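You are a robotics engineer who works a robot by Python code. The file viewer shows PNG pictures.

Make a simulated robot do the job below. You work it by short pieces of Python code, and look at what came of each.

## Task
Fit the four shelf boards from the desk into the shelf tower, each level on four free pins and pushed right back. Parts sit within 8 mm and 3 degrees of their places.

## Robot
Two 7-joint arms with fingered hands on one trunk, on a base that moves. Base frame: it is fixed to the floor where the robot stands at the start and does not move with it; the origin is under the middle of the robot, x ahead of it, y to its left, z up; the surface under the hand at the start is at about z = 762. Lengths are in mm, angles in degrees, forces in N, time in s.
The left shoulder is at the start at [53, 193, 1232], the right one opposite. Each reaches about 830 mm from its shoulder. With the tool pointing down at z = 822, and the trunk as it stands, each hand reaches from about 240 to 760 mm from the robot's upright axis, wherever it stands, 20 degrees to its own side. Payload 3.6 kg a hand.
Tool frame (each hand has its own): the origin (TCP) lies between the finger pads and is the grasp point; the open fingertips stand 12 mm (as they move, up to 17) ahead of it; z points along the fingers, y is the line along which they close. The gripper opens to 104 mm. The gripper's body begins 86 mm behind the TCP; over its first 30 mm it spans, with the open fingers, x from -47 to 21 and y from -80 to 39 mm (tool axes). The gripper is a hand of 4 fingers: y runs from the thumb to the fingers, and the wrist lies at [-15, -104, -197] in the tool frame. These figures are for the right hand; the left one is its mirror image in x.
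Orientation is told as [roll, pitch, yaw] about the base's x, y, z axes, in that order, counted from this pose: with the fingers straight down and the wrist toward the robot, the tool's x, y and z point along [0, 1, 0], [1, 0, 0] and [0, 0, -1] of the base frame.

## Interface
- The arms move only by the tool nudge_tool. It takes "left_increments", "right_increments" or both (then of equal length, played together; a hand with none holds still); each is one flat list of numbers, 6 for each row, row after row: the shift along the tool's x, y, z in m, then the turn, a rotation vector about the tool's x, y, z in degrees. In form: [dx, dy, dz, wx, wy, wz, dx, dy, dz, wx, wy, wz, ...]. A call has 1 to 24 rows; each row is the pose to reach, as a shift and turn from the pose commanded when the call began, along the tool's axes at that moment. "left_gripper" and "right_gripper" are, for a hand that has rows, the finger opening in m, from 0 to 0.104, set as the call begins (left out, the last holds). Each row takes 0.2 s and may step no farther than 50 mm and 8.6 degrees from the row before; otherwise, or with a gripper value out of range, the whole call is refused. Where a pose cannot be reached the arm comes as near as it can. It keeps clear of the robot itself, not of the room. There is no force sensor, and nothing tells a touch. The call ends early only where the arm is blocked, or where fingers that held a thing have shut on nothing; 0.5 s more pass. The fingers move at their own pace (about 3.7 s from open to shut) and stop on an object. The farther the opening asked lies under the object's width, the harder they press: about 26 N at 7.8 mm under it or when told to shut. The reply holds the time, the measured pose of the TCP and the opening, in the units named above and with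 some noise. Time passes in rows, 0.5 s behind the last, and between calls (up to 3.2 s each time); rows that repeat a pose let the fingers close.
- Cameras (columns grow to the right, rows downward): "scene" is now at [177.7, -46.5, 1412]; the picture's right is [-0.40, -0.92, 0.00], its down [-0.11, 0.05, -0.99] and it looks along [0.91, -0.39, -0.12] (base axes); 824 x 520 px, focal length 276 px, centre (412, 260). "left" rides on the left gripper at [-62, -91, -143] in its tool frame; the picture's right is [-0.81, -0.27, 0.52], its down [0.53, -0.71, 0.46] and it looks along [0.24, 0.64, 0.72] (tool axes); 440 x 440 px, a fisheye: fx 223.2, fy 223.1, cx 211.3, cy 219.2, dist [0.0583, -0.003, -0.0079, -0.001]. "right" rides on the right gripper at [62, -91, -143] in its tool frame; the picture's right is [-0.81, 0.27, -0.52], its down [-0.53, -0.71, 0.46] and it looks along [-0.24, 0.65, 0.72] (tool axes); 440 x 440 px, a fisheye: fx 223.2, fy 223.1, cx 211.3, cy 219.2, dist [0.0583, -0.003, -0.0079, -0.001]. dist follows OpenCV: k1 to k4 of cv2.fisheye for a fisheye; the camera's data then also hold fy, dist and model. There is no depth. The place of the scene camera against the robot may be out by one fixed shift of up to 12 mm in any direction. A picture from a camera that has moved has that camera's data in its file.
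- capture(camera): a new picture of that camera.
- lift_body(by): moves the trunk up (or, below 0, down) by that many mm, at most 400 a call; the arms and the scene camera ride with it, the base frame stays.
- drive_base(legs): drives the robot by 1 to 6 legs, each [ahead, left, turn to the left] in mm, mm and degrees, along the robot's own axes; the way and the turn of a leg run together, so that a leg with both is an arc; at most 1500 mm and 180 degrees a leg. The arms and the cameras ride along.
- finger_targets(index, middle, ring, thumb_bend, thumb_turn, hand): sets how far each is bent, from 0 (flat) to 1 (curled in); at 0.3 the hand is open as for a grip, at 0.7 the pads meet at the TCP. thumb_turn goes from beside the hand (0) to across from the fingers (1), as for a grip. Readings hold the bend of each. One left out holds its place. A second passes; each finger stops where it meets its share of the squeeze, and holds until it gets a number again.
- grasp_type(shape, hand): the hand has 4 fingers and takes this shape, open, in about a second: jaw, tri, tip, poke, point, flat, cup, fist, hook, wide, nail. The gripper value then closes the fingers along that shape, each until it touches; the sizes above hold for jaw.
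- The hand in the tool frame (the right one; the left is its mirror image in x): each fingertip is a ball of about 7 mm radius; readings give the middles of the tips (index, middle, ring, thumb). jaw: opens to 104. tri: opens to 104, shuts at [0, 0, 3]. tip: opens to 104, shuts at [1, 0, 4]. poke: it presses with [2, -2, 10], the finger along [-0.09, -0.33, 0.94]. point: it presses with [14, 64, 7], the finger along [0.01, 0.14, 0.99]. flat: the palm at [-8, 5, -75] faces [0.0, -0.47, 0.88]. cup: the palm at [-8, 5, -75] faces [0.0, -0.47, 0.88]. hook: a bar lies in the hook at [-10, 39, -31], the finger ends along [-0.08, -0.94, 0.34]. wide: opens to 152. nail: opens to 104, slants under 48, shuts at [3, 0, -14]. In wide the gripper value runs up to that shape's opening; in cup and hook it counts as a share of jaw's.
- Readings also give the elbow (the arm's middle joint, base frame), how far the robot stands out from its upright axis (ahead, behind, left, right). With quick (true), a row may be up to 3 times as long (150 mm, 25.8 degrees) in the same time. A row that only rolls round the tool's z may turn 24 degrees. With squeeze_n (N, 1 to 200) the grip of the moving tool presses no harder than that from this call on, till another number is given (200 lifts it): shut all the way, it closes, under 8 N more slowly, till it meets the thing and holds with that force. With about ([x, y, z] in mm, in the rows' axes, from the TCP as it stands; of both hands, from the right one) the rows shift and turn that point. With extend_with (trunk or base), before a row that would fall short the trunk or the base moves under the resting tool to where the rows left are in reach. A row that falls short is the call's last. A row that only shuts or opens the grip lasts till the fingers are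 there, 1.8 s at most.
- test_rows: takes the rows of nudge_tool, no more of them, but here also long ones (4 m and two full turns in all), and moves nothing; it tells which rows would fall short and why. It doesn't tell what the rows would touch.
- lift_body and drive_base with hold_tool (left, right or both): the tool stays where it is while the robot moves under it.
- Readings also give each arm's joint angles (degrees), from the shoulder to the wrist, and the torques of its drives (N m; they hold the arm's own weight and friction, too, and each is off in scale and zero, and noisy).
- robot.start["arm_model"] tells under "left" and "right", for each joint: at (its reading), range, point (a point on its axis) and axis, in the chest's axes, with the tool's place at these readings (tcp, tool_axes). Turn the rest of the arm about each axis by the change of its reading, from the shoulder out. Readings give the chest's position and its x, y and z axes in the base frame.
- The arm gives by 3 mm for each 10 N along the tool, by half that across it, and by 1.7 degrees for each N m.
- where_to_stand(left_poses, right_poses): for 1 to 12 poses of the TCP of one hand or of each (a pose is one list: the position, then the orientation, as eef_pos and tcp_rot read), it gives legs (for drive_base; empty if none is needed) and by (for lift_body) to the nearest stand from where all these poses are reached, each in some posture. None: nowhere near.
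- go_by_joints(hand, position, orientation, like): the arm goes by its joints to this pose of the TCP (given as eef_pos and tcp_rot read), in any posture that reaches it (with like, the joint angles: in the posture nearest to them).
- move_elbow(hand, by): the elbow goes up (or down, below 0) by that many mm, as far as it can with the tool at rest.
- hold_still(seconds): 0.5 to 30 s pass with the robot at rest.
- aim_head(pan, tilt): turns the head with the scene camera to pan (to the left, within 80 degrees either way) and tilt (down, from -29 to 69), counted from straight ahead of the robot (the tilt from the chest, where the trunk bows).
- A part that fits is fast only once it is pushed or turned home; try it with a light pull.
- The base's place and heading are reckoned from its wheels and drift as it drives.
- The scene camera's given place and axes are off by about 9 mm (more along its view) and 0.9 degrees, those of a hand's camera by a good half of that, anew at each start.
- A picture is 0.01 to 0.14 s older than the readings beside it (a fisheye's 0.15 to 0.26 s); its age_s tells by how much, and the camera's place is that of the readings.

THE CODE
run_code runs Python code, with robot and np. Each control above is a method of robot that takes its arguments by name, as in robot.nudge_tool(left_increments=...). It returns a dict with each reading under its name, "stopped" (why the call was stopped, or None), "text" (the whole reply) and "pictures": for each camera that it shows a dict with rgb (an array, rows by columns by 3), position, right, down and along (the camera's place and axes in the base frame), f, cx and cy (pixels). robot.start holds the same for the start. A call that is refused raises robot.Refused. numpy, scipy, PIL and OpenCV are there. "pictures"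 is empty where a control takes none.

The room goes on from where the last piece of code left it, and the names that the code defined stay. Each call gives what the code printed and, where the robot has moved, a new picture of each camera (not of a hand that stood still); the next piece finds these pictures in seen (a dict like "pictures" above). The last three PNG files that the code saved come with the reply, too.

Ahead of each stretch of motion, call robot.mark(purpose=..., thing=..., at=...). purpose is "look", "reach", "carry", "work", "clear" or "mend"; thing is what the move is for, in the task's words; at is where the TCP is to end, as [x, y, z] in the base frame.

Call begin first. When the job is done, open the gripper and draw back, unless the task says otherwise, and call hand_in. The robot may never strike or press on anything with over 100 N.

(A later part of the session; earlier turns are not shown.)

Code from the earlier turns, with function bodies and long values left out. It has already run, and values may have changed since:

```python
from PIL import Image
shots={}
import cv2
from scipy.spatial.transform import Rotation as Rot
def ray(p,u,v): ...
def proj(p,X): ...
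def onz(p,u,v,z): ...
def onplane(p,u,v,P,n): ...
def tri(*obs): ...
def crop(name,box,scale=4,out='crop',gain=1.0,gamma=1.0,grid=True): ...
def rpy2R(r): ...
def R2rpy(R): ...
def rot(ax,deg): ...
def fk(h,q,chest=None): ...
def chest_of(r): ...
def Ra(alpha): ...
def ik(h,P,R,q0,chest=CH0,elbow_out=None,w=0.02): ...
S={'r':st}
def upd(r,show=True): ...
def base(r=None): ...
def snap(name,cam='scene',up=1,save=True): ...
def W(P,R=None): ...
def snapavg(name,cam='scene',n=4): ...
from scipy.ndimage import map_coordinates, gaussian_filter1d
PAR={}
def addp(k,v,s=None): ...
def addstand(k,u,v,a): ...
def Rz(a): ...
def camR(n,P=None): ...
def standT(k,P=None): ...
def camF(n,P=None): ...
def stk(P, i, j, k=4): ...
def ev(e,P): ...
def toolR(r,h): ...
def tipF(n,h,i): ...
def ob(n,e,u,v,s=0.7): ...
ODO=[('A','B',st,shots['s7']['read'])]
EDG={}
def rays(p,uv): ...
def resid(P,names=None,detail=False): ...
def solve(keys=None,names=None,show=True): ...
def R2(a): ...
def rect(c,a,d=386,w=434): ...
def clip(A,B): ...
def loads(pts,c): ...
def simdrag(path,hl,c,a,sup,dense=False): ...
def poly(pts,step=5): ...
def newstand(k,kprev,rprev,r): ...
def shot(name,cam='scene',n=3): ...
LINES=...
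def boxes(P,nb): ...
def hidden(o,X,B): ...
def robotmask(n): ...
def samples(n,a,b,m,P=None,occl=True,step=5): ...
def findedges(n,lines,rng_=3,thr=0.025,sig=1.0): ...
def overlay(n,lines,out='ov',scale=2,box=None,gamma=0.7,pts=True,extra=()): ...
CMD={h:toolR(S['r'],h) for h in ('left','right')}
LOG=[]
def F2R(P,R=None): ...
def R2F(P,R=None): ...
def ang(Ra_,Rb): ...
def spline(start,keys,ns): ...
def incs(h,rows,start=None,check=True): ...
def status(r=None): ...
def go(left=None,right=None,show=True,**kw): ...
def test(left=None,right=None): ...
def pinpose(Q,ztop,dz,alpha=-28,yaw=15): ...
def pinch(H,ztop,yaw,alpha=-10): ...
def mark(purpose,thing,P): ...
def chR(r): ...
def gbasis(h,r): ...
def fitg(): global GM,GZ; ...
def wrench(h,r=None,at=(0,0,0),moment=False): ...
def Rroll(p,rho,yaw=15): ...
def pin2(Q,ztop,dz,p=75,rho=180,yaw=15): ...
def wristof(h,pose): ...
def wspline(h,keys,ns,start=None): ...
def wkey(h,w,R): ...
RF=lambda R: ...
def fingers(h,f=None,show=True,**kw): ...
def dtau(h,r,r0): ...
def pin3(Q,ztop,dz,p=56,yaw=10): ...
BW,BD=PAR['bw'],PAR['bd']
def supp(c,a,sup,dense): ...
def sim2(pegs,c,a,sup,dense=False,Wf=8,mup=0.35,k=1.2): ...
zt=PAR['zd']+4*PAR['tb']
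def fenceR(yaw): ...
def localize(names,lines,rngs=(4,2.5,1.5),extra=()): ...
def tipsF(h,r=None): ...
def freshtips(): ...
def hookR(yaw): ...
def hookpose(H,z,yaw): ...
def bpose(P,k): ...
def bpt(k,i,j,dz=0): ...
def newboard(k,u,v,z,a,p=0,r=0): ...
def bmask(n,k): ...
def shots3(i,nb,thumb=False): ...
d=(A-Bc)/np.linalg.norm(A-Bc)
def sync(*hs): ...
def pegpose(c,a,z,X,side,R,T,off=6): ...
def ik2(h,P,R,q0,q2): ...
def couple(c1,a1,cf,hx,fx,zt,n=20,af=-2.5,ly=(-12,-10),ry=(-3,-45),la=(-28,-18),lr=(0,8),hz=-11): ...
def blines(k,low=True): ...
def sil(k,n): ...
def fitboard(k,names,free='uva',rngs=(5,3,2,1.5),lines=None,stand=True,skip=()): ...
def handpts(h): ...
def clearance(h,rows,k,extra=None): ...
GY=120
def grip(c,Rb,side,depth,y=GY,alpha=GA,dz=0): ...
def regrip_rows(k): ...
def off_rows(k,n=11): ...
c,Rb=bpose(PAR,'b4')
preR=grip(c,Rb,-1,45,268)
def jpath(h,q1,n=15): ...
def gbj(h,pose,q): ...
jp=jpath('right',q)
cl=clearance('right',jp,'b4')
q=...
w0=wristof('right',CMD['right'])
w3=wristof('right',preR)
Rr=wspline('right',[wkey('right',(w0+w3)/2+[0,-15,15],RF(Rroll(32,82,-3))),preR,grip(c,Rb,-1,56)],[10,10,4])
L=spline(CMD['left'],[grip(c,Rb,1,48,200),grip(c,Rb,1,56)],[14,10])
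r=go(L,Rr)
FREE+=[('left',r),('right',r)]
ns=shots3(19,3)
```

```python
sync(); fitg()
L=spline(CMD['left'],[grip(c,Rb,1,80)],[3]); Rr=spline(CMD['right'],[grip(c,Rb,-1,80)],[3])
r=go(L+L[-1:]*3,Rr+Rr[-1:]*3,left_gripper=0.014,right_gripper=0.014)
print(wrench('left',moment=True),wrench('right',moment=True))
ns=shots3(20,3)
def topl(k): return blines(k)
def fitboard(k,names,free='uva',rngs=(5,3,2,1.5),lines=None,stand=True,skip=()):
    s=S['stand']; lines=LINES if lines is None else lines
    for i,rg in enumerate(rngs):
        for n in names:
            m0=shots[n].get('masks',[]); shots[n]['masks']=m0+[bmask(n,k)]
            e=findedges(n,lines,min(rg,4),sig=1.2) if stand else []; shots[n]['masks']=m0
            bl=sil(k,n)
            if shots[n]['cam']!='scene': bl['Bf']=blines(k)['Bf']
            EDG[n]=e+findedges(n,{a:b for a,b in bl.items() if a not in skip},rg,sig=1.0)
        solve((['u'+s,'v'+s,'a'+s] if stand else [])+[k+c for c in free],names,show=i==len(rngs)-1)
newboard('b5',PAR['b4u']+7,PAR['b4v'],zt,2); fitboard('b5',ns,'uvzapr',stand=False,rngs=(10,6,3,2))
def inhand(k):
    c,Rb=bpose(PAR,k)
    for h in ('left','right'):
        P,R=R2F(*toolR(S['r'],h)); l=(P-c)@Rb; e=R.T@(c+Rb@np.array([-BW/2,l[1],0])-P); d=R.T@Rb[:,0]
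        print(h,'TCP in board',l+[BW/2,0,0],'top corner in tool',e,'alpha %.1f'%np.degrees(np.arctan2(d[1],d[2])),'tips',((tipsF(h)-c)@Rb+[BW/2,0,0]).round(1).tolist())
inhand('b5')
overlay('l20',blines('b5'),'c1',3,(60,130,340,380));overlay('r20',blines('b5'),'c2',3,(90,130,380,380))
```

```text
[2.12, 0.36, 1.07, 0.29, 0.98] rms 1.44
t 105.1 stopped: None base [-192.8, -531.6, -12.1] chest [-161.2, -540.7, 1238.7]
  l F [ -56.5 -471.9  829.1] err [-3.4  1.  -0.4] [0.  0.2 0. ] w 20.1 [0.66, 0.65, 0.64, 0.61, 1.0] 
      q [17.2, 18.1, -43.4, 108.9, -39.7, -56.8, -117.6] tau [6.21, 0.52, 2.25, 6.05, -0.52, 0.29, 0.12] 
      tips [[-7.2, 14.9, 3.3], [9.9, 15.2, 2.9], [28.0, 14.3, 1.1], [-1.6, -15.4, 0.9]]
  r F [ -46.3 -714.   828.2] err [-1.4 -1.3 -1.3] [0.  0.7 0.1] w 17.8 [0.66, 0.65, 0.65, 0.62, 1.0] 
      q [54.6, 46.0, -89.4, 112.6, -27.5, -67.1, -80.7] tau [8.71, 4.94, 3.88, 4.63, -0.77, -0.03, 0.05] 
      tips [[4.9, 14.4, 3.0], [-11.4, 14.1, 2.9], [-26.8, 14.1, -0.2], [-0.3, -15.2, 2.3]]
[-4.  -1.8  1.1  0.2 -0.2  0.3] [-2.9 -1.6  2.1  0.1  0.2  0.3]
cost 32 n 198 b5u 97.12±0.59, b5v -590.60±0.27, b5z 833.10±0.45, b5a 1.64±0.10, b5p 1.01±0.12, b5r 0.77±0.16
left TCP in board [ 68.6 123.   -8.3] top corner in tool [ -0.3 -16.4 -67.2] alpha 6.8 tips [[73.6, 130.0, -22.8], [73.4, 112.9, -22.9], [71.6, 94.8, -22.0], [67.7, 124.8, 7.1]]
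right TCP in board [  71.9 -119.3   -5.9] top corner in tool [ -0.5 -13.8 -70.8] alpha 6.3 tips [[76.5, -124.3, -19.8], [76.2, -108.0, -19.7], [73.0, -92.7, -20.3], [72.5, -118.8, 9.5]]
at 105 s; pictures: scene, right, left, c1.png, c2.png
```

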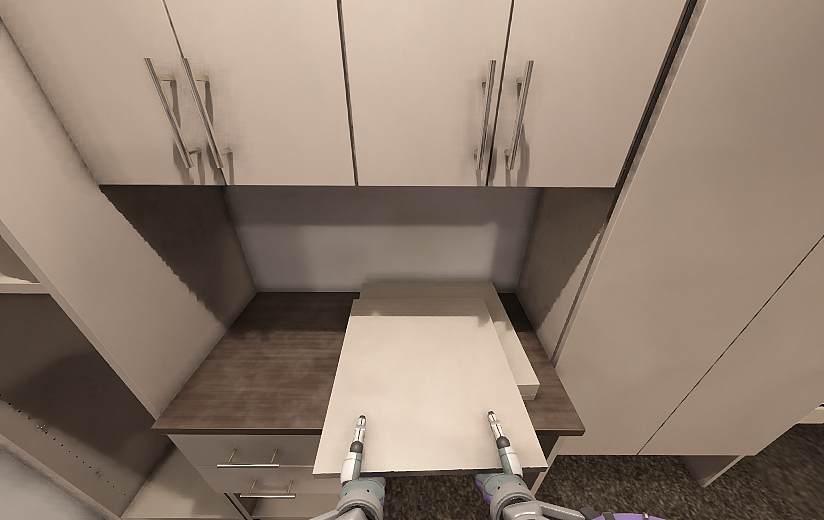

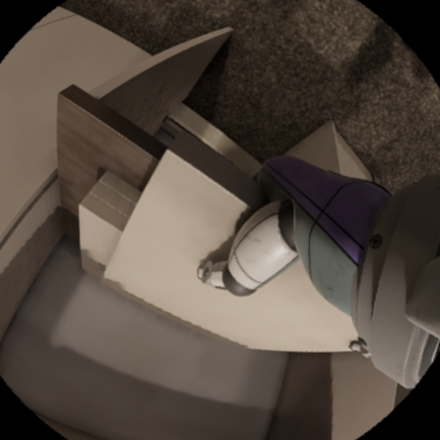

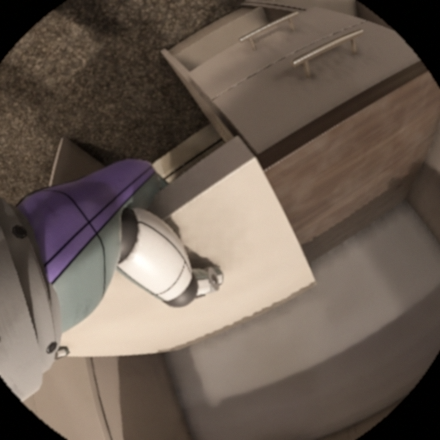

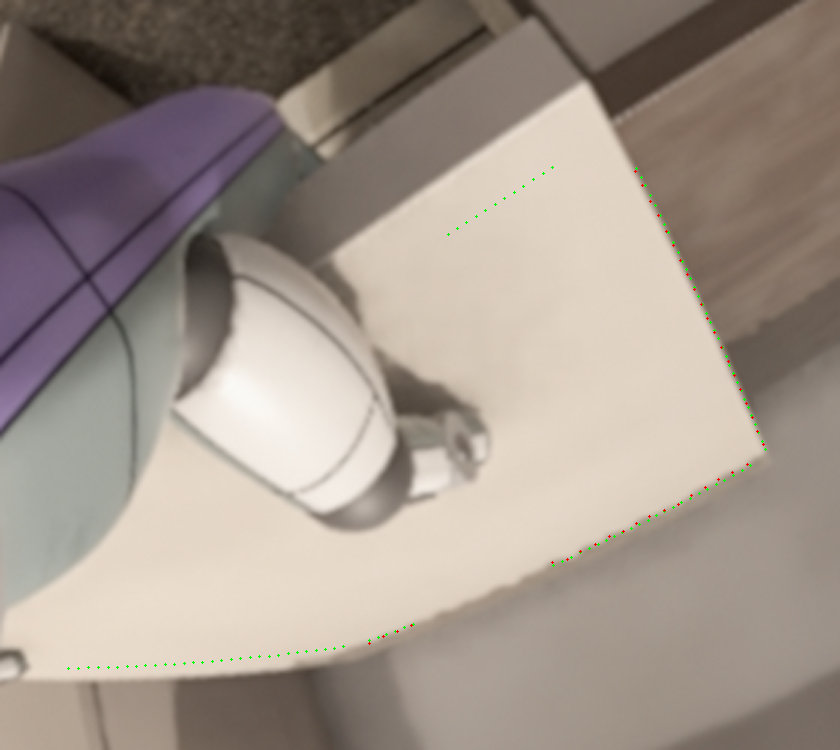

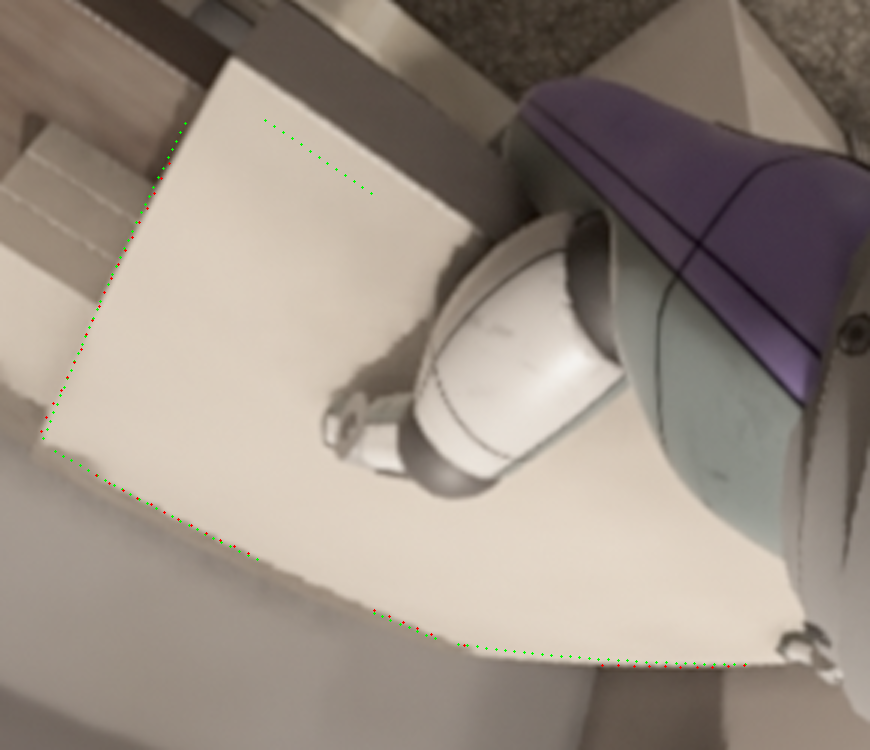

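```python
def findedges(n,lines,rng_=3,thr=0.025,sig=1.0,inside=None,occl=True):
    m=robotmask(n); g=np.log(shots[n]['rgb'].astype(float).mean(2)+15); out=[]
    for nm,(a,b) in lines.items():
        uv,tg=samples(n,a,b,m,occl=occl); pts=[]
        if inside is not None and len(uv):
            c_=camF(n); nn=np.cross(ev(a,PAR)-c_['position'],ev(b,PAR)-c_['position']); nn*=np.sign(nn@(inside-c_['position']))
        for p,t in zip(uv,tg):
            nr=np.array([-t[1],t[0]]); s=np.arange(-rng_-3,rng_+3.01,0.25)
            if inside is not None and rays(c_,p+3*nr)[0]@nn<0: nr=-nr
            Q=p+s[:,None,None]*nr+np.arange(-2,3)[None,:,None]*t
            pr=map_coordinates(g,[Q[...,1],Q[...,0]],order=1,mode='nearest').mean(1)
            d=gaussian_filter1d(pr,3.5,order=1)*4
            if inside is None: d=np.abs(d)
            d[:12]=0; d[-12:]=0; i=d.argmax()
            if d[i]>thr and 12<i<len(s)-13:
                dd=0.5*(d[i-1]-d[i+1])/(d[i-1]-2*d[i]+d[i+1]); pts.append(p+(s[i]+dd*0.25)*nr)
        if len(pts)>=4: out.append(((a,b),np.array(pts),sig))
    return out
def fitheld(k,names,free='uvzapr',rngs=(14,8,4,2.5,1.5),lines=None,stand=False,rear=False):
    s=S['stand']; lines=LINES if lines is None else lines
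    for i,rg in enumerate(rngs):
        for n in names:
            m0=shots[n].get('masks',[]); shots[n]['masks']=m0+[bmask(n,k)]
            e=findedges(n,lines,min(rg,4),sig=1.2) if stand else []; shots[n]['masks']=m0
            if shots[n]['cam']=='scene': e+=findedges(n,sil(k,n),min(rg,4),occl=False)
            else:
                bl=blines(k); use=['Bf','Bl','Br']+(['Bb'] if rear else [])
                e+=findedges(n,{a:bl[a] for a in use},rg,inside=bpose(PAR,k)[0],occl=False)
            EDG[n]=e
        solve((['u'+s,'v'+s,'a'+s] if stand else [])+[k+c for c in free],names,show=i==len(rngs)-1)
newboard('b5',PAR['b4u']+1,PAR['b4v'],zt,2); fitheld('b5',ns); inhand('b5')
overlay('l20',blines('b5'),'c1',3,(60,130,340,380));overlay('r20',blines('b5'),'c2',3,(90,130,380,380))
```

```text
cost 24 n 210 b5u 89.83±0.53, b5v -590.50±0.18, b5z 837.68±0.35, b5a 1.57±0.07, b5p -0.98±0.12, b5r 0.07±0.08
left TCP in board [ 75.5 122.6  -6.3] top corner in tool [ -0.5 -12.6 -74.7] alpha 4.8 tips [[80.0, 129.8, -20.8], [79.8, 112.7, -21.2], [78.0, 94.6, -20.4], [75.1, 124.2, 9.1]]
right TCP in board [  79.1 -119.7   -7. ] top corner in tool [ -0.7 -12.9 -78.3] alpha 4.3 tips [[83.2, -124.6, -21.1], [82.9, -108.3, -20.8], [79.7, -92.9, -21.0], [80.2, -119.4, 8.4]]
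at 105 s; pictures: c1.png, c2.png
```

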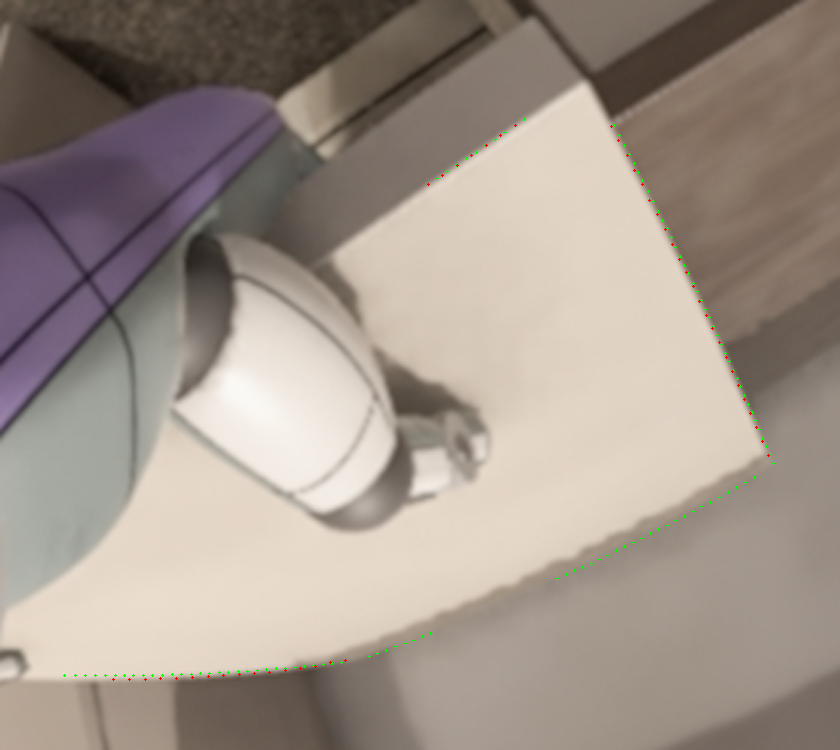

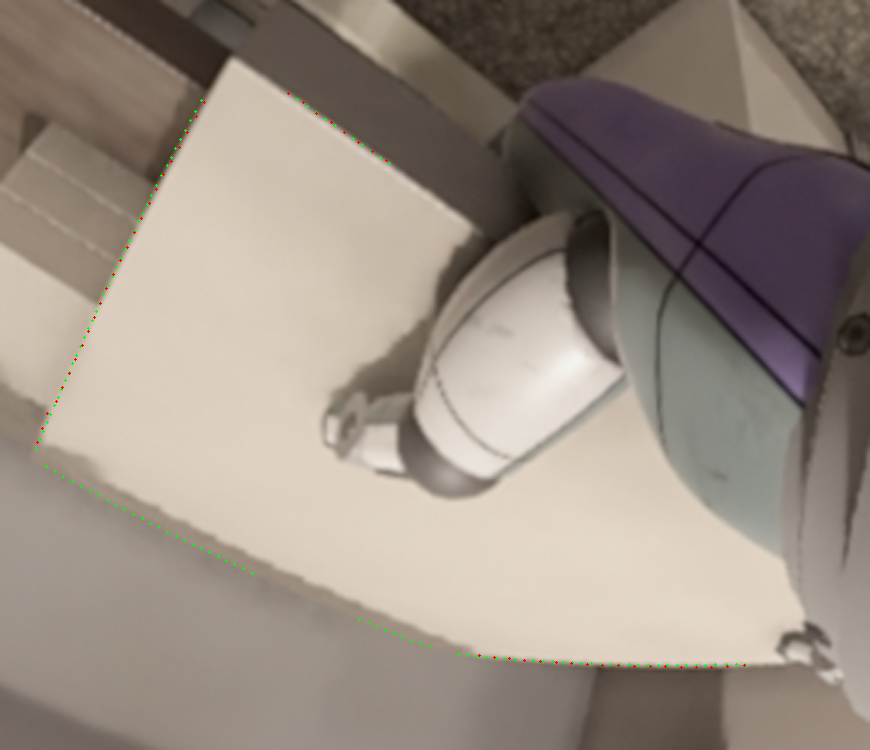

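```python
def mid(): return (CMD['left'][0]+CMD['right'][0])/2
def rigid(keys,ns,about=None):
    "both hands move as one body; keys = (shift, rotation) in the robot's frame"
    m=mid() if about is None else about; rows=spline((np.zeros(3),np.eye(3)),[(np.array(d,float),R) for d,R in keys],ns)
    return [[(m+d+R@(CMD[h][0]-m),R@CMD[h][1]) for d,R in rows] for h in ('left','right')]
mark('carry','shelf board to the tower',F2R([80,195,1365]))
r=go(*rigid([([0,0,18],rot('y',-10))],[6]))
print(wrench('left',moment=True),wrench('right',moment=True))
ns=shots3(21,3); newboard('b6',PAR['b5u'],PAR['b5v'],zt+20,1.6,-2); fitheld('b6',ns); inhand('b6')
overlay('l21',blines('b6'),'c1',3,(60,130,340,380));overlay('r21',blines('b6'),'c2',3,(90,130,380,380))
```

```text
t 106.8 stopped: None base [-192.8, -531.6, -12.1] chest [-158.9, -539.3, 1239.4]
  l F [ -53.  -473.9  841. ] err [ 0.  -1.1 -6. ] [0.6 2.9 0.2] w 21.9 [0.62, 0.62, 0.62, 0.63, 1.0] 
      q [15.5, 17.4, -43.5, 106.7, -51.5, -51.9, -110.3] tau [10.76, -2.18, 1.47, 12.63, -2.89, 2.14, 0.04] 
      tips [[-8.0, 17.8, 4.2], [11.5, 18.0, 3.0], [27.5, 17.2, 0.5], [-0.8, -10.8, 0.2]]
  r F [ -44.  -713.4  845. ] err [ 1.  -0.8 -3.1] [-0.5  3.   0.3] w 20.8 [0.6, 0.61, 0.61, 0.63, 1.0] 
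      q [52.6, 45.7, -89.4, 111.3, -38.2, -68.4, -77.0] tau [14.13, 2.25, 7.04, 10.55, -4.28, -0.18, 0.16] 
      tips [[6.1, 18.7, 5.3], [-11.6, 19.1, 4.0], [-27.3, 19.0, 0.6], [0.2, -10.9, 0.8]]
[ -0.8   1.3 -12.2   0.4   0.6   0.5] [  3.   -4.4 -15.7  -0.5   0.5   0.2]
cost 25 n 183 b6u 101.44±0.58, b6v -589.70±0.21, b6z 856.49±0.45, b6a 2.05±0.09, b6p -5.64±0.15, b6r -0.75±0.08
left TCP in board [ 67.7 121.2   0.9] top corner in tool [  0.   -7.8 -67.3] alpha 7.5 tips [[74.2, 129.5, -16.0], [73.0, 110.0, -16.7], [70.5, 94.0, -16.6], [66.5, 121.8, 11.7]]
right TCP in board [  68.5 -118.5    1.7] top corner in tool [ -0.4  -7.  -68.2] alpha 7.3 tips [[76.2, -124.5, -16.1], [74.9, -106.8, -16.7], [71.4, -91.2, -17.0], [67.9, -118.7, 12.7]]
at 107 s; pictures: scene, right, left, c1.png, c2.png
```

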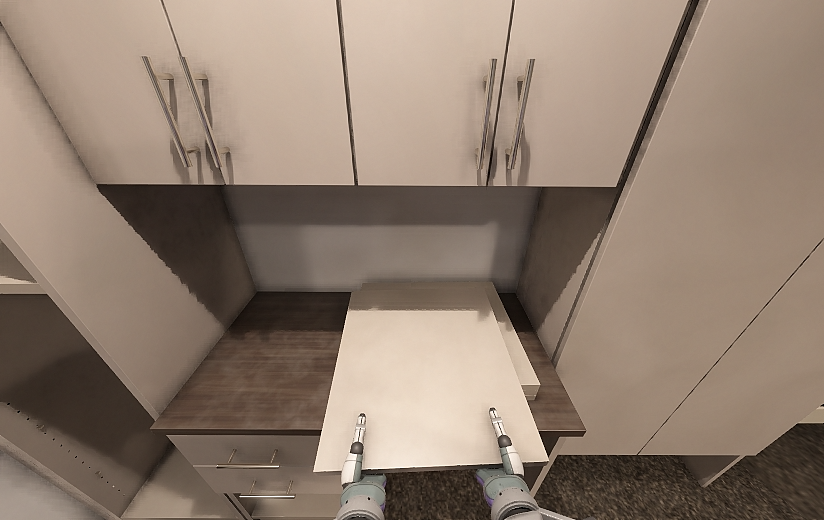

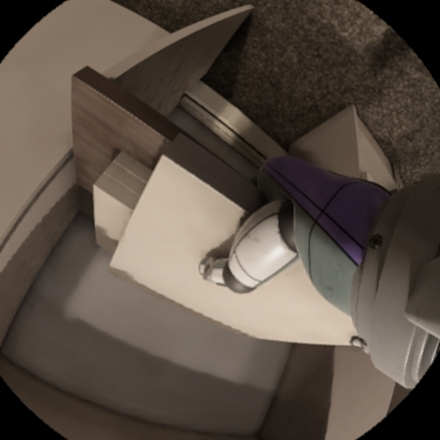

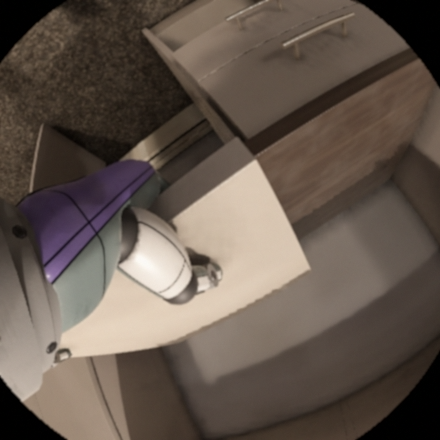

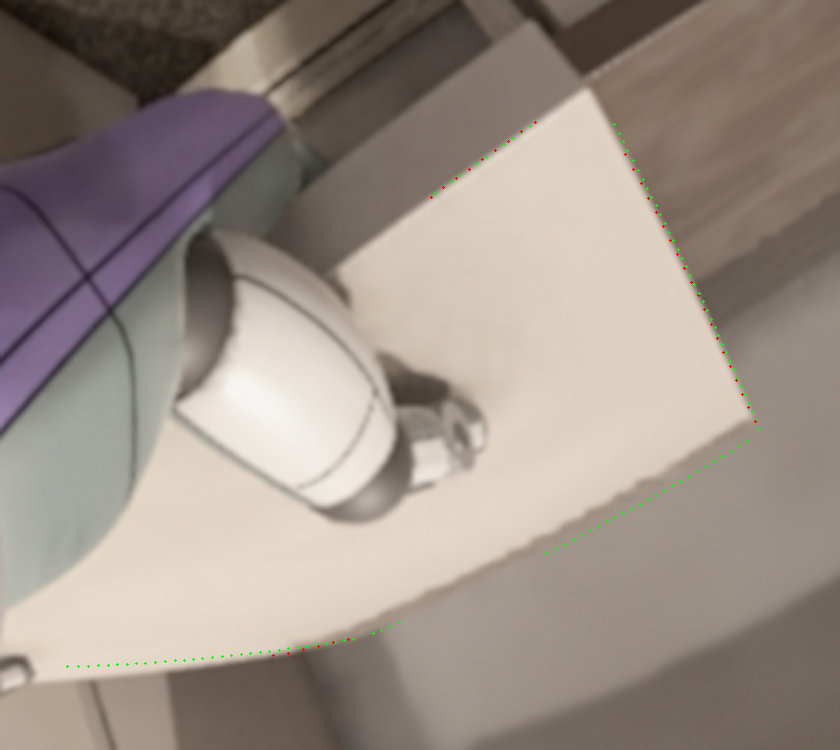

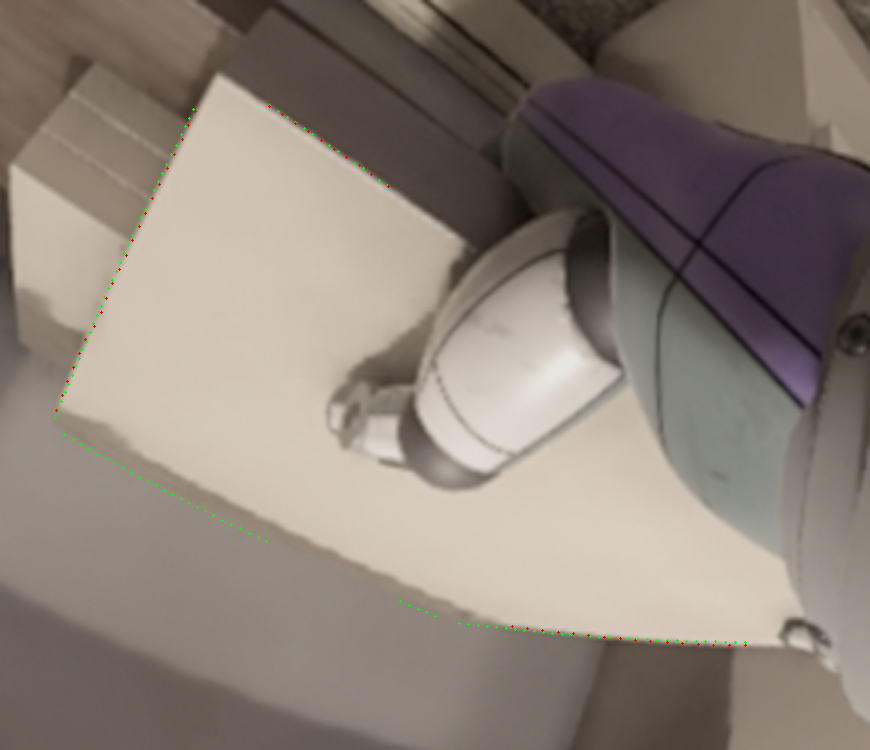

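```python
EXTRA=[]
_resid=resid
def resid(P,names=None,detail=False):
    r=_resid(P,names,detail)
    if detail or not EXTRA: return r
    return np.concatenate([r]+[np.atleast_1d(f(P)) for f in EXTRA])
def tipcons(k):
    r=S['r']; s=S['stand']; T=[]
    for h in ('left','right'):
        P,R=toolR(r,h); T.append(P+R@np.array(r[h+'_fingertips'])[:3].mean(0))
    T=np.array(T)
    def f(P):
        o,B=standT(s,P); c,Rb=bpose(P,k); return (((o+T@B.T)-c)@Rb[:,2]+25.0)/0.35
    return f
def held(k,ns,**kw):
    EXTRA[:]=[tipcons(k)]
    try: fitheld(k,ns,**kw)
    finally: EXTRA[:]=[]
    inhand(k)
newboard('b6',92,-590,862,1.6,-3.5); held('b6',ns,rngs=(12,6,3,2))
overlay('s21',sil('b6','s21'),'c1',4,(290,260,580,500));overlay('l21',blines('b6'),'c2',3,(60,130,340,380))
```

```text
cost 90 n 187 b6u 98.35±0.70, b6v -589.90±0.21, b6z 858.10±0.39, b6a 1.77±0.09, b6p -5.44±0.16, b6r -1.01±0.08
left TCP in board [ 70.1 120.6  -0.9] top corner in tool [ -0.4 -10.2 -69.3] alpha 7.7 tips [[76.6, 129.1, -17.8], [75.5, 109.6, -18.6], [73.0, 93.5, -18.6], [68.8, 121.1, 9.8]]
right TCP in board [  72.  -119.1   -1.3] top corner in tool [ -0.7 -10.7 -71.2] alpha 7.5 tips [[79.8, -125.0, -19.2], [78.4, -107.3, -19.6], [74.8, -91.6, -19.9], [71.4, -119.4, 9.6]]
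at 107 s; pictures: c1.png, c2.png
```

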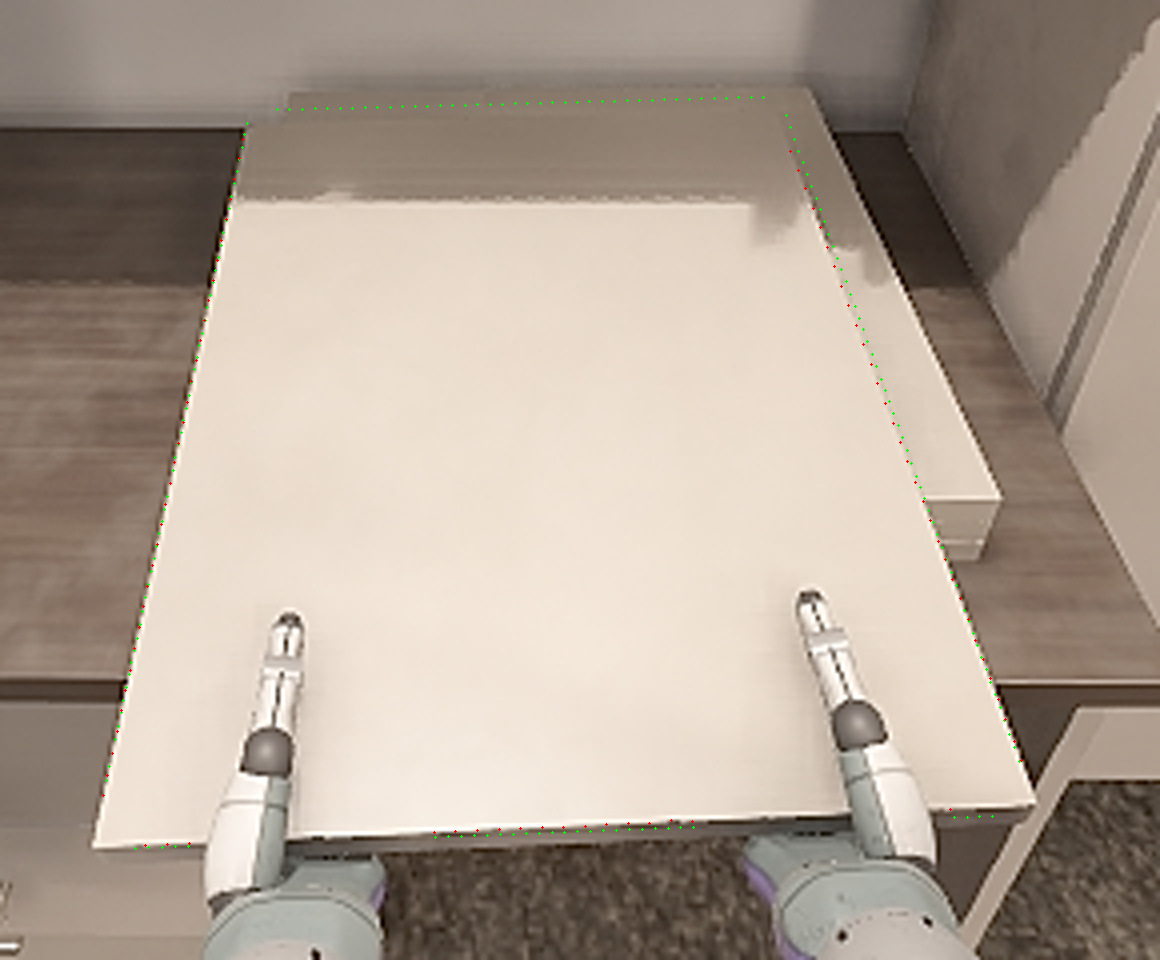

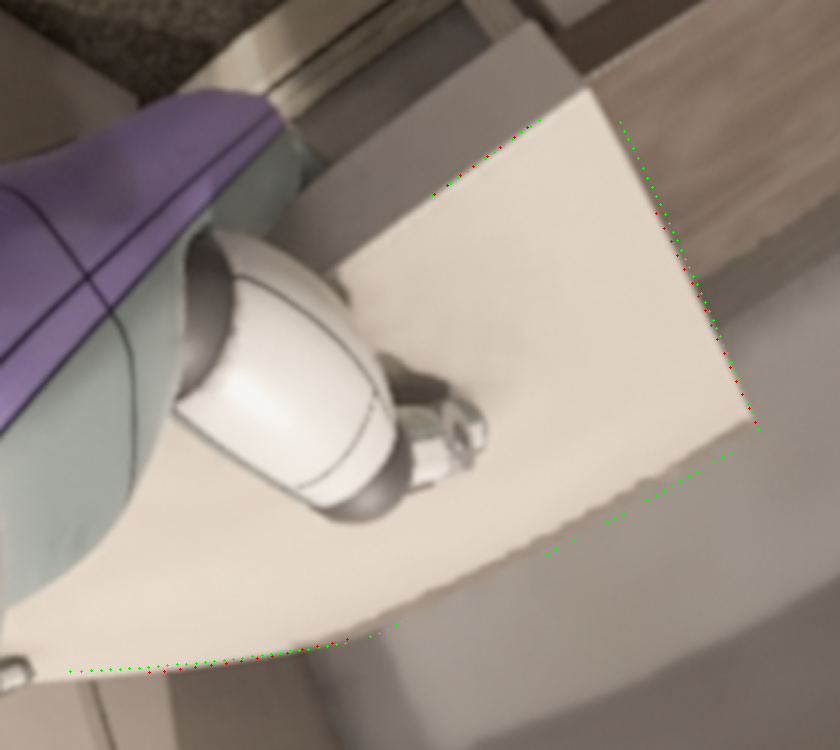

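```python
_camR=camR
def camR(n,P=None):
    q=_camR(n,P); P=P or PAR
    if 'n'+n+'x' in P:
        D=cv2.Rodrigues(np.radians([P['n'+n+a] for a in 'abc']))[0]; t=np.array([P['n'+n+a] for a in 'xyz']); T=toolR(q['read'],q['cam'])[0]
        q.update(position=T+t+D@(q['position']-T),right=D@q['right'],down=D@q['down'],along=D@q['along'])
    return q
def tipcons(k,ns):
    r=S['r']; s=S['stand']; T=[]
    for h in ('left','right'):
        P,R=toolR(r,h); T.append(P+R@np.array(r[h+'_fingertips'])[:3].mean(0))
    T=np.array(T)
    def f(P):
        o,B=standT(s,P); c,Rb=bpose(P,k); t=np.array([[P['n'+n+a] for a in 'xyz'] for n in ns[1:]])
        return (((o+(T+t)@B.T)-c)@Rb[:,2]+24.5)/0.5
    return f
def held(k,ns,rngs=(14,8,4,2.5,1.5),stand=False,lines=None,rear=False,free='uvzapr'):
    s=S['stand']; lines=LINES if lines is None else lines; nk=[]
    for n in ns[1:]:
        for a in 'xyzabc': addp('n'+n+a,0,1.5 if a in 'xyz' else 0.15); nk.append('n'+n+a)
    EXTRA[:]=[tipcons(k,ns)]
    try:
        for i,rg in enumerate(rngs):
            for n in ns:
                m0=shots[n].get('masks',[]); shots[n]['masks']=m0+[bmask(n,k)]
                e=findedges(n,lines,min(rg,4),sig=1.5) if stand else []; shots[n]['masks']=m0
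                if shots[n]['cam']=='scene': e+=findedges(n,sil(k,n),min(rg,5),occl=False,sig=1.5)
                else:
                    bl=blines(k); e+=findedges(n,{a:bl[a] for a in ['Bf','Bl','Br']+(['Bb'] if rear else [])},rg,inside=bpose(PAR,k)[0],occl=False,sig=1.5)
                EDG[n]=e
            ks=(['u'+s,'v'+s,'a'+s] if stand else [])+[k+c for c in free]
            solve(ks+nk,ns,show=False)
        print({x:round(PAR[x],2) for x in ks},'nuis',np.array([PAR[x] for x in nk]))
    finally: EXTRA[:]=[]
    c,Rb=bpose(PAR,k)
    for h,n in zip(('left','right'),ns[1:]):
        P,R=toolR(S['r'],h); P,R=R2F(P+[PAR['n'+n+a] for a in 'xyz'],R); l=(P-c)@Rb; d=R.T@Rb[:,0]
        print(' ',h,'TCP in board',l+[BW/2,0,0],'alpha %.1f'%np.degrees(np.arctan2(d[1],d[2])))
    # remember the board relative to the hands
    m,Rm=handframe(); S['rel']=(Rm.T@(c-m),Rm.T@Rb)
def handframe():
    a,Ra_=R2F(*toolR(S['r'],'left')); b,Rb_=R2F(*toolR(S['r'],'right'))
    y=(a-b)/np.linalg.norm(a-b); x=Ra_[:,2]+Rb_[:,2]; x-=y*(x@y); x/=np.linalg.norm(x); return (a+b)/2,np.c_[x,y,np.cross(x,y)]
def predict(k):
    m,Rm=handframe(); c=m+Rm@S['rel'][0]; a,p,r=Rot.from_matrix(Rm@S['rel'][1]).as_euler('ZYX',degrees=True); newboard(k,*c,a,p,r)
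newboard('b6',92,-590,862,1.6,-3.5); held('b6',ns)
r=go(*rigid([([5,22,75],rot('x',-17)@Rz(-1.3))],[8]))
ns=shots3(22,3); predict('b7'); held('b7',ns)
def gripview(a,b,out='c1'):
    im=np.vstack([np.hstack([shots['l%s'%i]['rgb'][110:370,80:340],shots['r%s'%i]['rgb'][110:370,80:340]]) for i in (a,b)])
    Image.fromarray(cv2.resize(((im/255)**0.7*255).astype('uint8'),None,fx=2,fy=2,interpolation=cv2.INTER_CUBIC)).save(out+'.png')
gripview(21,22)
```

```text
{'b6u': 98.89, 'b6v': -588.82, 'b6z': 857.08, 'b6a': 1.95, 'b6p': -3.98, 'b6r': -1.12} nuis [ 0.1  2.8 -3.6  0.   0.  -0.   8.9 -0.2 -0.9  0.   0.   0.1]
  left TCP in board [ 70.  122.9  -7. ] alpha 9.1
  right TCP in board [  79.9 -120.    -5.7] alpha 9.0
t 108.9 stopped: None base [-192.8, -531.6, -12.1] chest [-158.9, -539.2, 1239.3]
  l F [ -46.6 -458.2  881.7] err [-1.2 -2.  -5.2] [ 0.4  2.5 -0.6] w 22.0 [0.62, 0.62, 0.62, 0.63, 1.0] 
      q [15.4, 24.1, -39.8, 117.3, -37.8, -47.4, -104.2] tau [11.79, -0.65, 5.24, 12.8, -3.05, 2.27, -0.04] 
      tips [[-8.0, 17.8, 4.2], [9.8, 18.1, 2.5], [27.5, 17.2, 0.5], [-0.9, -11.3, 0.2]]
  r F [ -42.3 -686.   956. ] err [ 0.7 -0.7 -2.2] [-0.5  2.9 -0.5] w 20.3 [0.61, 0.61, 0.62, 0.63, 1.0] 
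      q [61.1, 42.4, -86.9, 128.1, -25.9, -91.4, -106.8] tau [13.33, 1.2, 6.69, 9.27, -4.19, 0.31, 0.29] 
      tips [[7.4, 17.8, 4.8], [-11.9, 19.3, 3.8], [-27.8, 18.4, 0.3], [0.2, -10.9, 0.8]]
{'b7u': 104.19, 'b7v': -565.36, 'b7z': 932.59, 'b7a': 2.25, 'b7p': -3.15, 'b7r': -17.91} nuis [10.7  0.8 -0.7  0.1  0.2  0.1 12.   0.  -0.6 -0.1  0.1 -0. ]
  left TCP in board [ 80.3 121.5  -7. ] alpha 9.9
  right TCP in board [  81.1 -119.    -6.5] alpha 9.5
at 109 s; pictures: scene, right, left, c1.png
```

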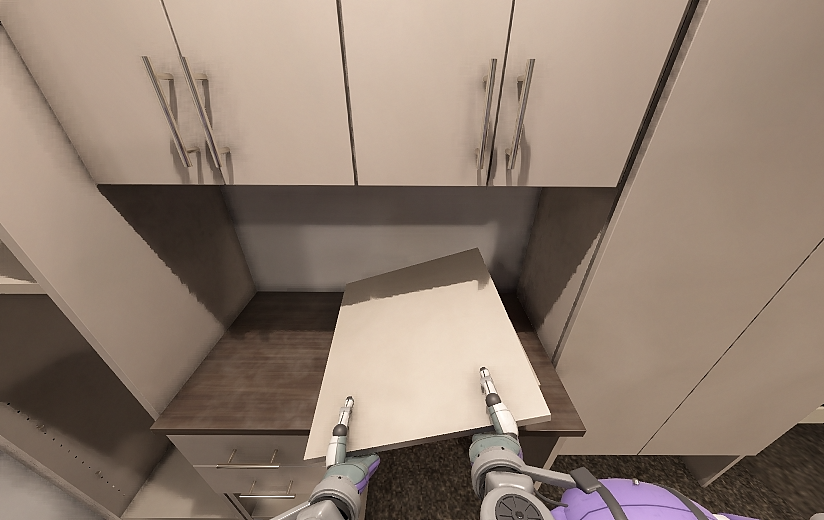

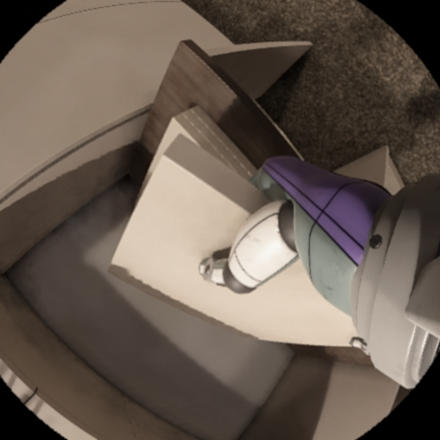

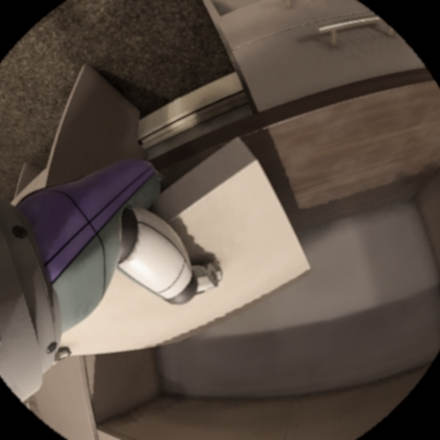

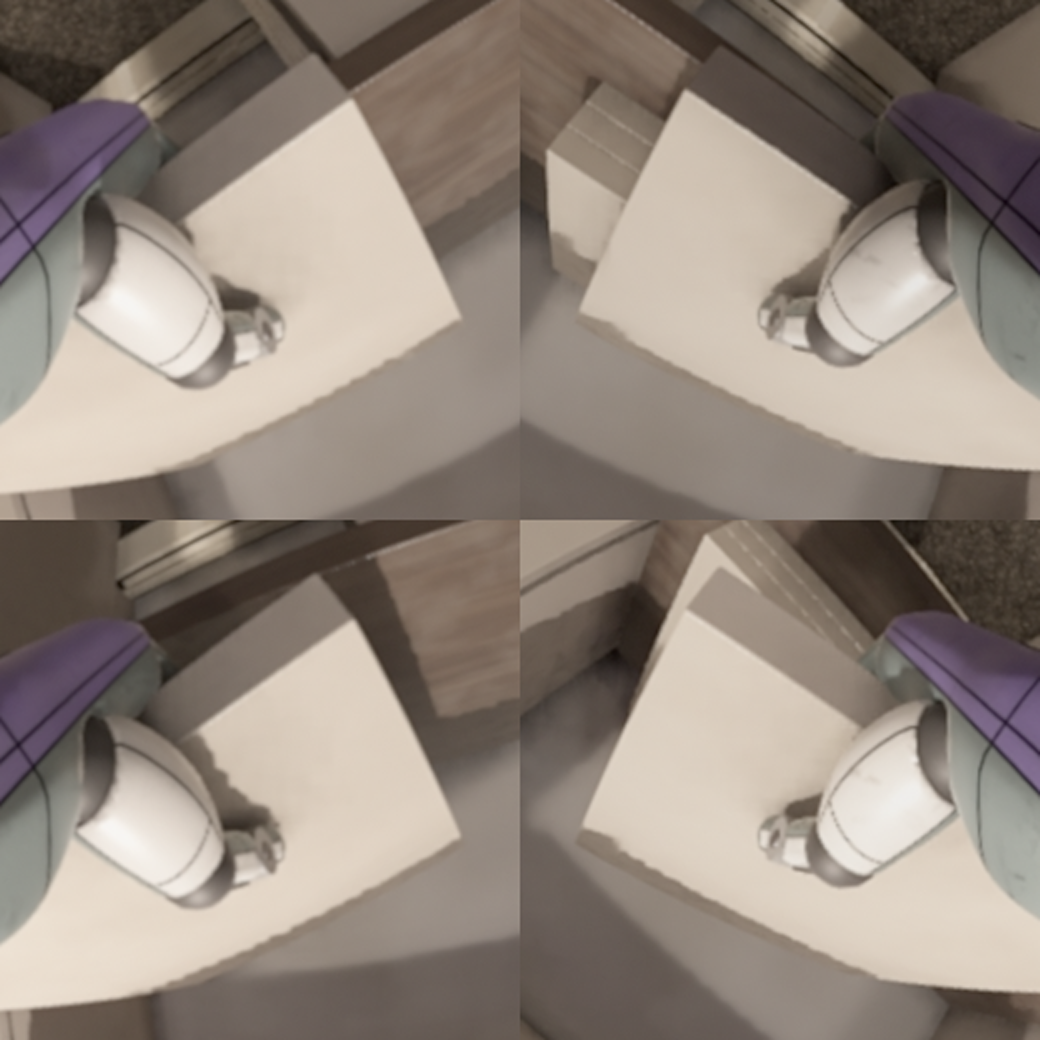

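```python
import inspect
def held(k,ns,rngs=(14,8,4,2.5,1.5),stand=False,lines=None,rear=False,free='uvzapr',sc=('Bb','Bl','Br')):
    s=S['stand']; lines=LINES if lines is None else lines; nk=[]
    for n in ns[1:]:
        for a in 'xyzabc': PAR['n'+n+a]=0.; addp('n'+n+a,0,1.5 if a in 'xyz' else 0.15); nk.append('n'+n+a)
    EXTRA[:]=[tipcons(k,ns)]
    try:
        for i,rg in enumerate(rngs):
            for n in ns:
                m0=shots[n].get('masks',[]); shots[n]['masks']=m0+[bmask(n,k)]
                e=findedges(n,lines,min(rg,5),sig=1.5) if stand else []; shots[n]['masks']=m0; bl=blines(k)
                if shots[n]['cam']=='scene':
                    sl=sil(k,n); e+=findedges(n,{a:sl[a] for a in sc},min(rg,3),occl=False,sig=1.5)+findedges(n,{'Bf':bl['Bf']},min(rg,6),occl=False,sig=1.5,inside=bpose(PAR,k)[0])
                else: e+=findedges(n,{a:bl[a] for a in ['Bf','Bl','Br']+(['Bb'] if rear else [])},rg,inside=bpose(PAR,k)[0],occl=False,sig=1.5)
                EDG[n]=e
            ks=(['u'+s,'v'+s,'a'+s] if stand else [])+[k+c for c in free]
            solve(ks+nk,ns,show=False)
        print({x:round(PAR[x],2) for x in ks},'nuis',np.array([PAR[x] for x in nk]))
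    finally: EXTRA[:]=[]
    c,Rb=bpose(PAR,k)
    for h,n in zip(('left','right'),ns[1:]):
        P,R=toolR(S['r'],h); P,R=R2F(P+[PAR['n'+n+a] for a in 'xyz'],R); l=(P-c)@Rb; d=R.T@Rb[:,0]
        print(' ',h,'TCP in board',l+[BW/2,0,0],'alpha %.1f'%np.degrees(np.arctan2(d[1],d[2])))
    m,Rm=handframe(); S['rel']=(Rm.T@(c-m),Rm.T@Rb)
PAR['b7u']-=11; held('b7',ns,rear=True)
sync()
m=mid(); print(m)
for x in (480,540,700,780,820):
    print(x); test(*rigid([([x-m[0],0,1420-76-m[2]],np.eye(3))],[3]))
```

```text
{'b7u': 95.42, 'b7v': -564.98, 'b7z': 934.35, 'b7a': 2.21, 'b7p': -2.82, 'b7r': -18.22} nuis [ 2.8  1.2  1.6  0.1 -0.4  0.2  5.3  0.7  2.4 -0.1 -0.2 -0. ]
  left TCP in board [ 81.4 121.4  -6.7] alpha 10.2
  right TCP in board [  83.1 -119.    -6.8] alpha 9.8
[468.2 -13.3 918.9]
480
left hand would fall short: row 2, 3 (row 2: joint 4 at its end (1 is at the shoulder); short by 100.0 mm and 0.0 degrees; another posture of the arm reaches the last pose; with extend_with the robot looks for a place from which the rows are in reach)
right hand would fall short: row 1, 2, 3 (row 1: joint 4 at its end (1 is at the shoulder); short by 16.0 mm and 0.0 degrees; another posture of the arm reaches the last pose; with extend_with the robot looks for a place from which the rows are in reach)
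left fingertips at the last pose, as now bent (base frame): [[288.0, -526.0, 1294.0], [284.0, -542.0, 1299.0], [278.0, -558.0, 1303.0], [278.0, -522.0, 1322.0]]
right fingertips at the last pose, as now bent (base frame): [[236.0, -771.0, 1369.0], [238.0, -753.0, 1362.0], [238.0, -737.0, 1357.0], [228.0, -754.0, 1392.0]]
540
every row is in reach
left fingertips at the last pose, as now bent (base frame): [[347.0, -538.0, 1297.0], [342.0, -554.0, 1302.0], [337.0, -570.0, 1306.0], [337.0, -534.0, 1324.0]]
right fingertips at the last pose, as now bent (base frame): [[295.0, -783.0, 1372.0], [297.0, -765.0, 1365.0], [297.0, -749.0, 1360.0], [287.0, -766.0, 1395.0]]
700
every row is in reach
left fingertips at the last pose, as now bent (base frame): [[503.0, -570.0, 1304.0], [499.0, -586.0, 1309.0], [494.0, -602.0, 1313.0], [493.0, -566.0, 1332.0]]
right fingertips at the last pose, as now bent (base frame): [[452.0, -814.0, 1379.0], [454.0, -797.0, 1372.0], [454.0, -781.0, 1368.0], [443.0, -798.0, 1403.0]]
780
every row is in reach
left fingertips at the last pose, as now bent (base frame): [[582.0, -586.0, 1308.0], [577.0, -602.0, 1312.0], [572.0, -618.0, 1317.0], [571.0, -582.0, 1335.0]]
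right fingertips at the last pose, as now bent (base frame): [[530.0, -830.0, 1383.0], [532.0, -812.0, 1376.0], [532.0, -797.0, 1372.0], [522.0, -813.0, 1407.0]]
820
every row is in reach
left fingertips at the last pose, as now bent (base frame): [[621.0, -594.0, 1310.0], [617.0, -610.0, 1314.0], [611.0, -626.0, 1319.0], [611.0, -590.0, 1337.0]]
right fingertips at the last pose, as now bent (base frame): [[569.0, -838.0, 1385.0], [571.0, -820.0, 1378.0], [571.0, -805.0, 1374.0], [561.0, -821.0, 1409.0]]
at 109 s; pictures: scene
```

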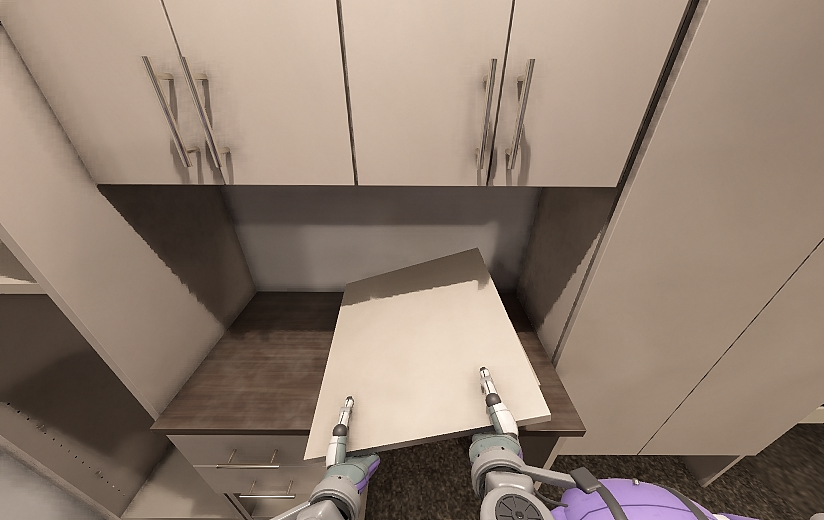

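```python
def truecmd():
    o,B=base(); T={}
    for nm,d in dict(xp=[1.8,0,0],xm=[-1.8,0,0],yp=[0,1.8,0],ym=[0,-1.8,0]).items():
        t=robot.test_rows(left_increments=d+[0,0,0],right_increments=d+[0,0,0])
        T[nm]={h:(np.array(t[h+' fingertips at the last pose, as now bent (base frame)']).mean(0)-o)@B for h in ('left','right')}
    for h in ('left','right'):
        x=T['xp'][h]-T['xm'][h]; y=T['yp'][h]-T['ym'][h]; x/=np.linalg.norm(x); y-=x*(x@y); y/=np.linalg.norm(y); R=np.c_[x,y,np.cross(x,y)]
        CMD[h]=(np.mean([T[k][h] for k in T],0)-R@np.array(S['r'][h+'_fingertips']).mean(0),R)
def errs():
    for h in ('left','right'):
        p,R=toolR(S['r'],h); print(h,'err',p-CMD[h][0],np.degrees(Rot.from_matrix(R@CMD[h][1].T).as_rotvec()))
truecmd(); errs()
NS=[0]
def drive(legs,**kw):
    rprev=S['r']; r=upd(robot.drive_base(legs=[[float(x) for x in l] for l in legs],**kw),False); LOG.append(r); NS[0]+=1
    newstand('S%d'%NS[0],S['stand'],rprev,r); del ODO[:-1]
    if r['stopped']: print('STOPPED',r['stopped'])
    truecmd(); return r
def legto(u,v):
    return F2R([u,v,0])[:2]
d=legto(-935,195); print(d)
r=drive([[d[0],310,0],[0,d[1]-310,-PAR['aE']]]); status()
ns=shots3(23,3); gripview(22,23)
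```

```text
Traceback (most recent call last):
  File "code54", line 13, in <module>
    truecmd(); errs()
    ~~~~~~~^^
  File "code54", line 5, in truecmd
    t=robot.test_rows(left_increments=d+[0,0,0],right_increments=d+[0,0,0])
Refused: 1.8 is not a number from -1.5 to 1.5
at 109 s; pictures: none, as the robot has not moved
```

```python
def truecmd():
    o,B=base(); T={}
    for nm,d in dict(xp=[1.4,0,0],xm=[-1.4,0,0],yp=[0,1.4,0],ym=[0,-1.4,0]).items():
        t=robot.test_rows(left_increments=d+[0,0,0],right_increments=d+[0,0,0])
        T[nm]={h:(np.array(t[h+' fingertips at the last pose, as now bent (base frame)']).mean(0)-o)@B for h in ('left','right')}
    for h in ('left','right'):
        x=T['xp'][h]-T['xm'][h]; y=T['yp'][h]-T['ym'][h]; x/=np.linalg.norm(x); y-=x*(x@y); y/=np.linalg.norm(y); R=np.c_[x,y,np.cross(x,y)]
        CMD[h]=(np.mean([T[k][h] for k in T],0)-R@np.array(S['r'][h+'_fingertips']).mean(0),R)
def errs():
    for h in ('left','right'):
        p,R=toolR(S['r'],h); print(h,'err',p-CMD[h][0],np.degrees(Rot.from_matrix(R@CMD[h][1].T).as_rotvec()))
truecmd(); errs()
NS=[0]
def drive(legs,**kw):
    rprev=S['r']; r=upd(robot.drive_base(legs=[[float(x) for x in l] for l in legs],**kw),False); LOG.append(r); NS[0]+=1
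    newstand('S%d'%NS[0],S['stand'],rprev,r); del ODO[3:-1]
    if r['stopped']: print('STOPPED',r['stopped'])
    truecmd(); return r
def legto(u,v):
    return F2R([u,v,0])[:2]
d=legto(-935,195); print(d)
r=drive([[d[0],310,0],[0,d[1]-310,-PAR['aE']]]); status()
ns=shots3(23,3); gripview(22,23)
```

```text
left err [-1.6 -0.8 -4.5] [ 0.3  2.6 -0.6]
right err [ 0.7 -0.4 -0.7] [-0.7  2.8 -0.7]
[-417.6  759.3]
stand S1 [-933.5, 211.1, -0.6]
t 116.3 stopped: None base [-437.0, 313.7, -13.1] chest [-402.6, 302.3, 1239.4]
  l F [-464.6  306.7  881. ] err [ 1.   0.7 -2.2] [0.  0.1 0. ] w 22.4 [0.62, 0.63, 0.62, 0.63, 1.0] 
      q [15.4, 23.9, -39.8, 117.2, -37.8, -47.6, -104.4] tau [12.59, -0.76, 4.96, 13.07, -3.01, 2.38, -0.04] 
      tips [[-6.7, 18.0, 4.0], [10.9, 19.2, 3.0], [27.6, 18.1, 1.0], [-0.9, -11.3, 0.2]]
  r F [-464.9   77.4  955.9] err [ 0.7 -0.  -0.9] [0.1 0.2 0. ] w 20.8 [0.61, 0.62, 0.62, 0.63, 1.0] 
      q [61.0, 42.4, -86.9, 128.0, -26.1, -91.4, -106.6] tau [13.45, 2.11, 6.37, 9.69, -4.03, 0.52, 0.21] 
      tips [[6.4, 18.1, 4.5], [-11.9, 19.3, 3.8], [-28.4, 19.6, 0.4], [0.2, -10.9, 0.8]]
at 116 s; pictures: scene, right, left, c1.png
```

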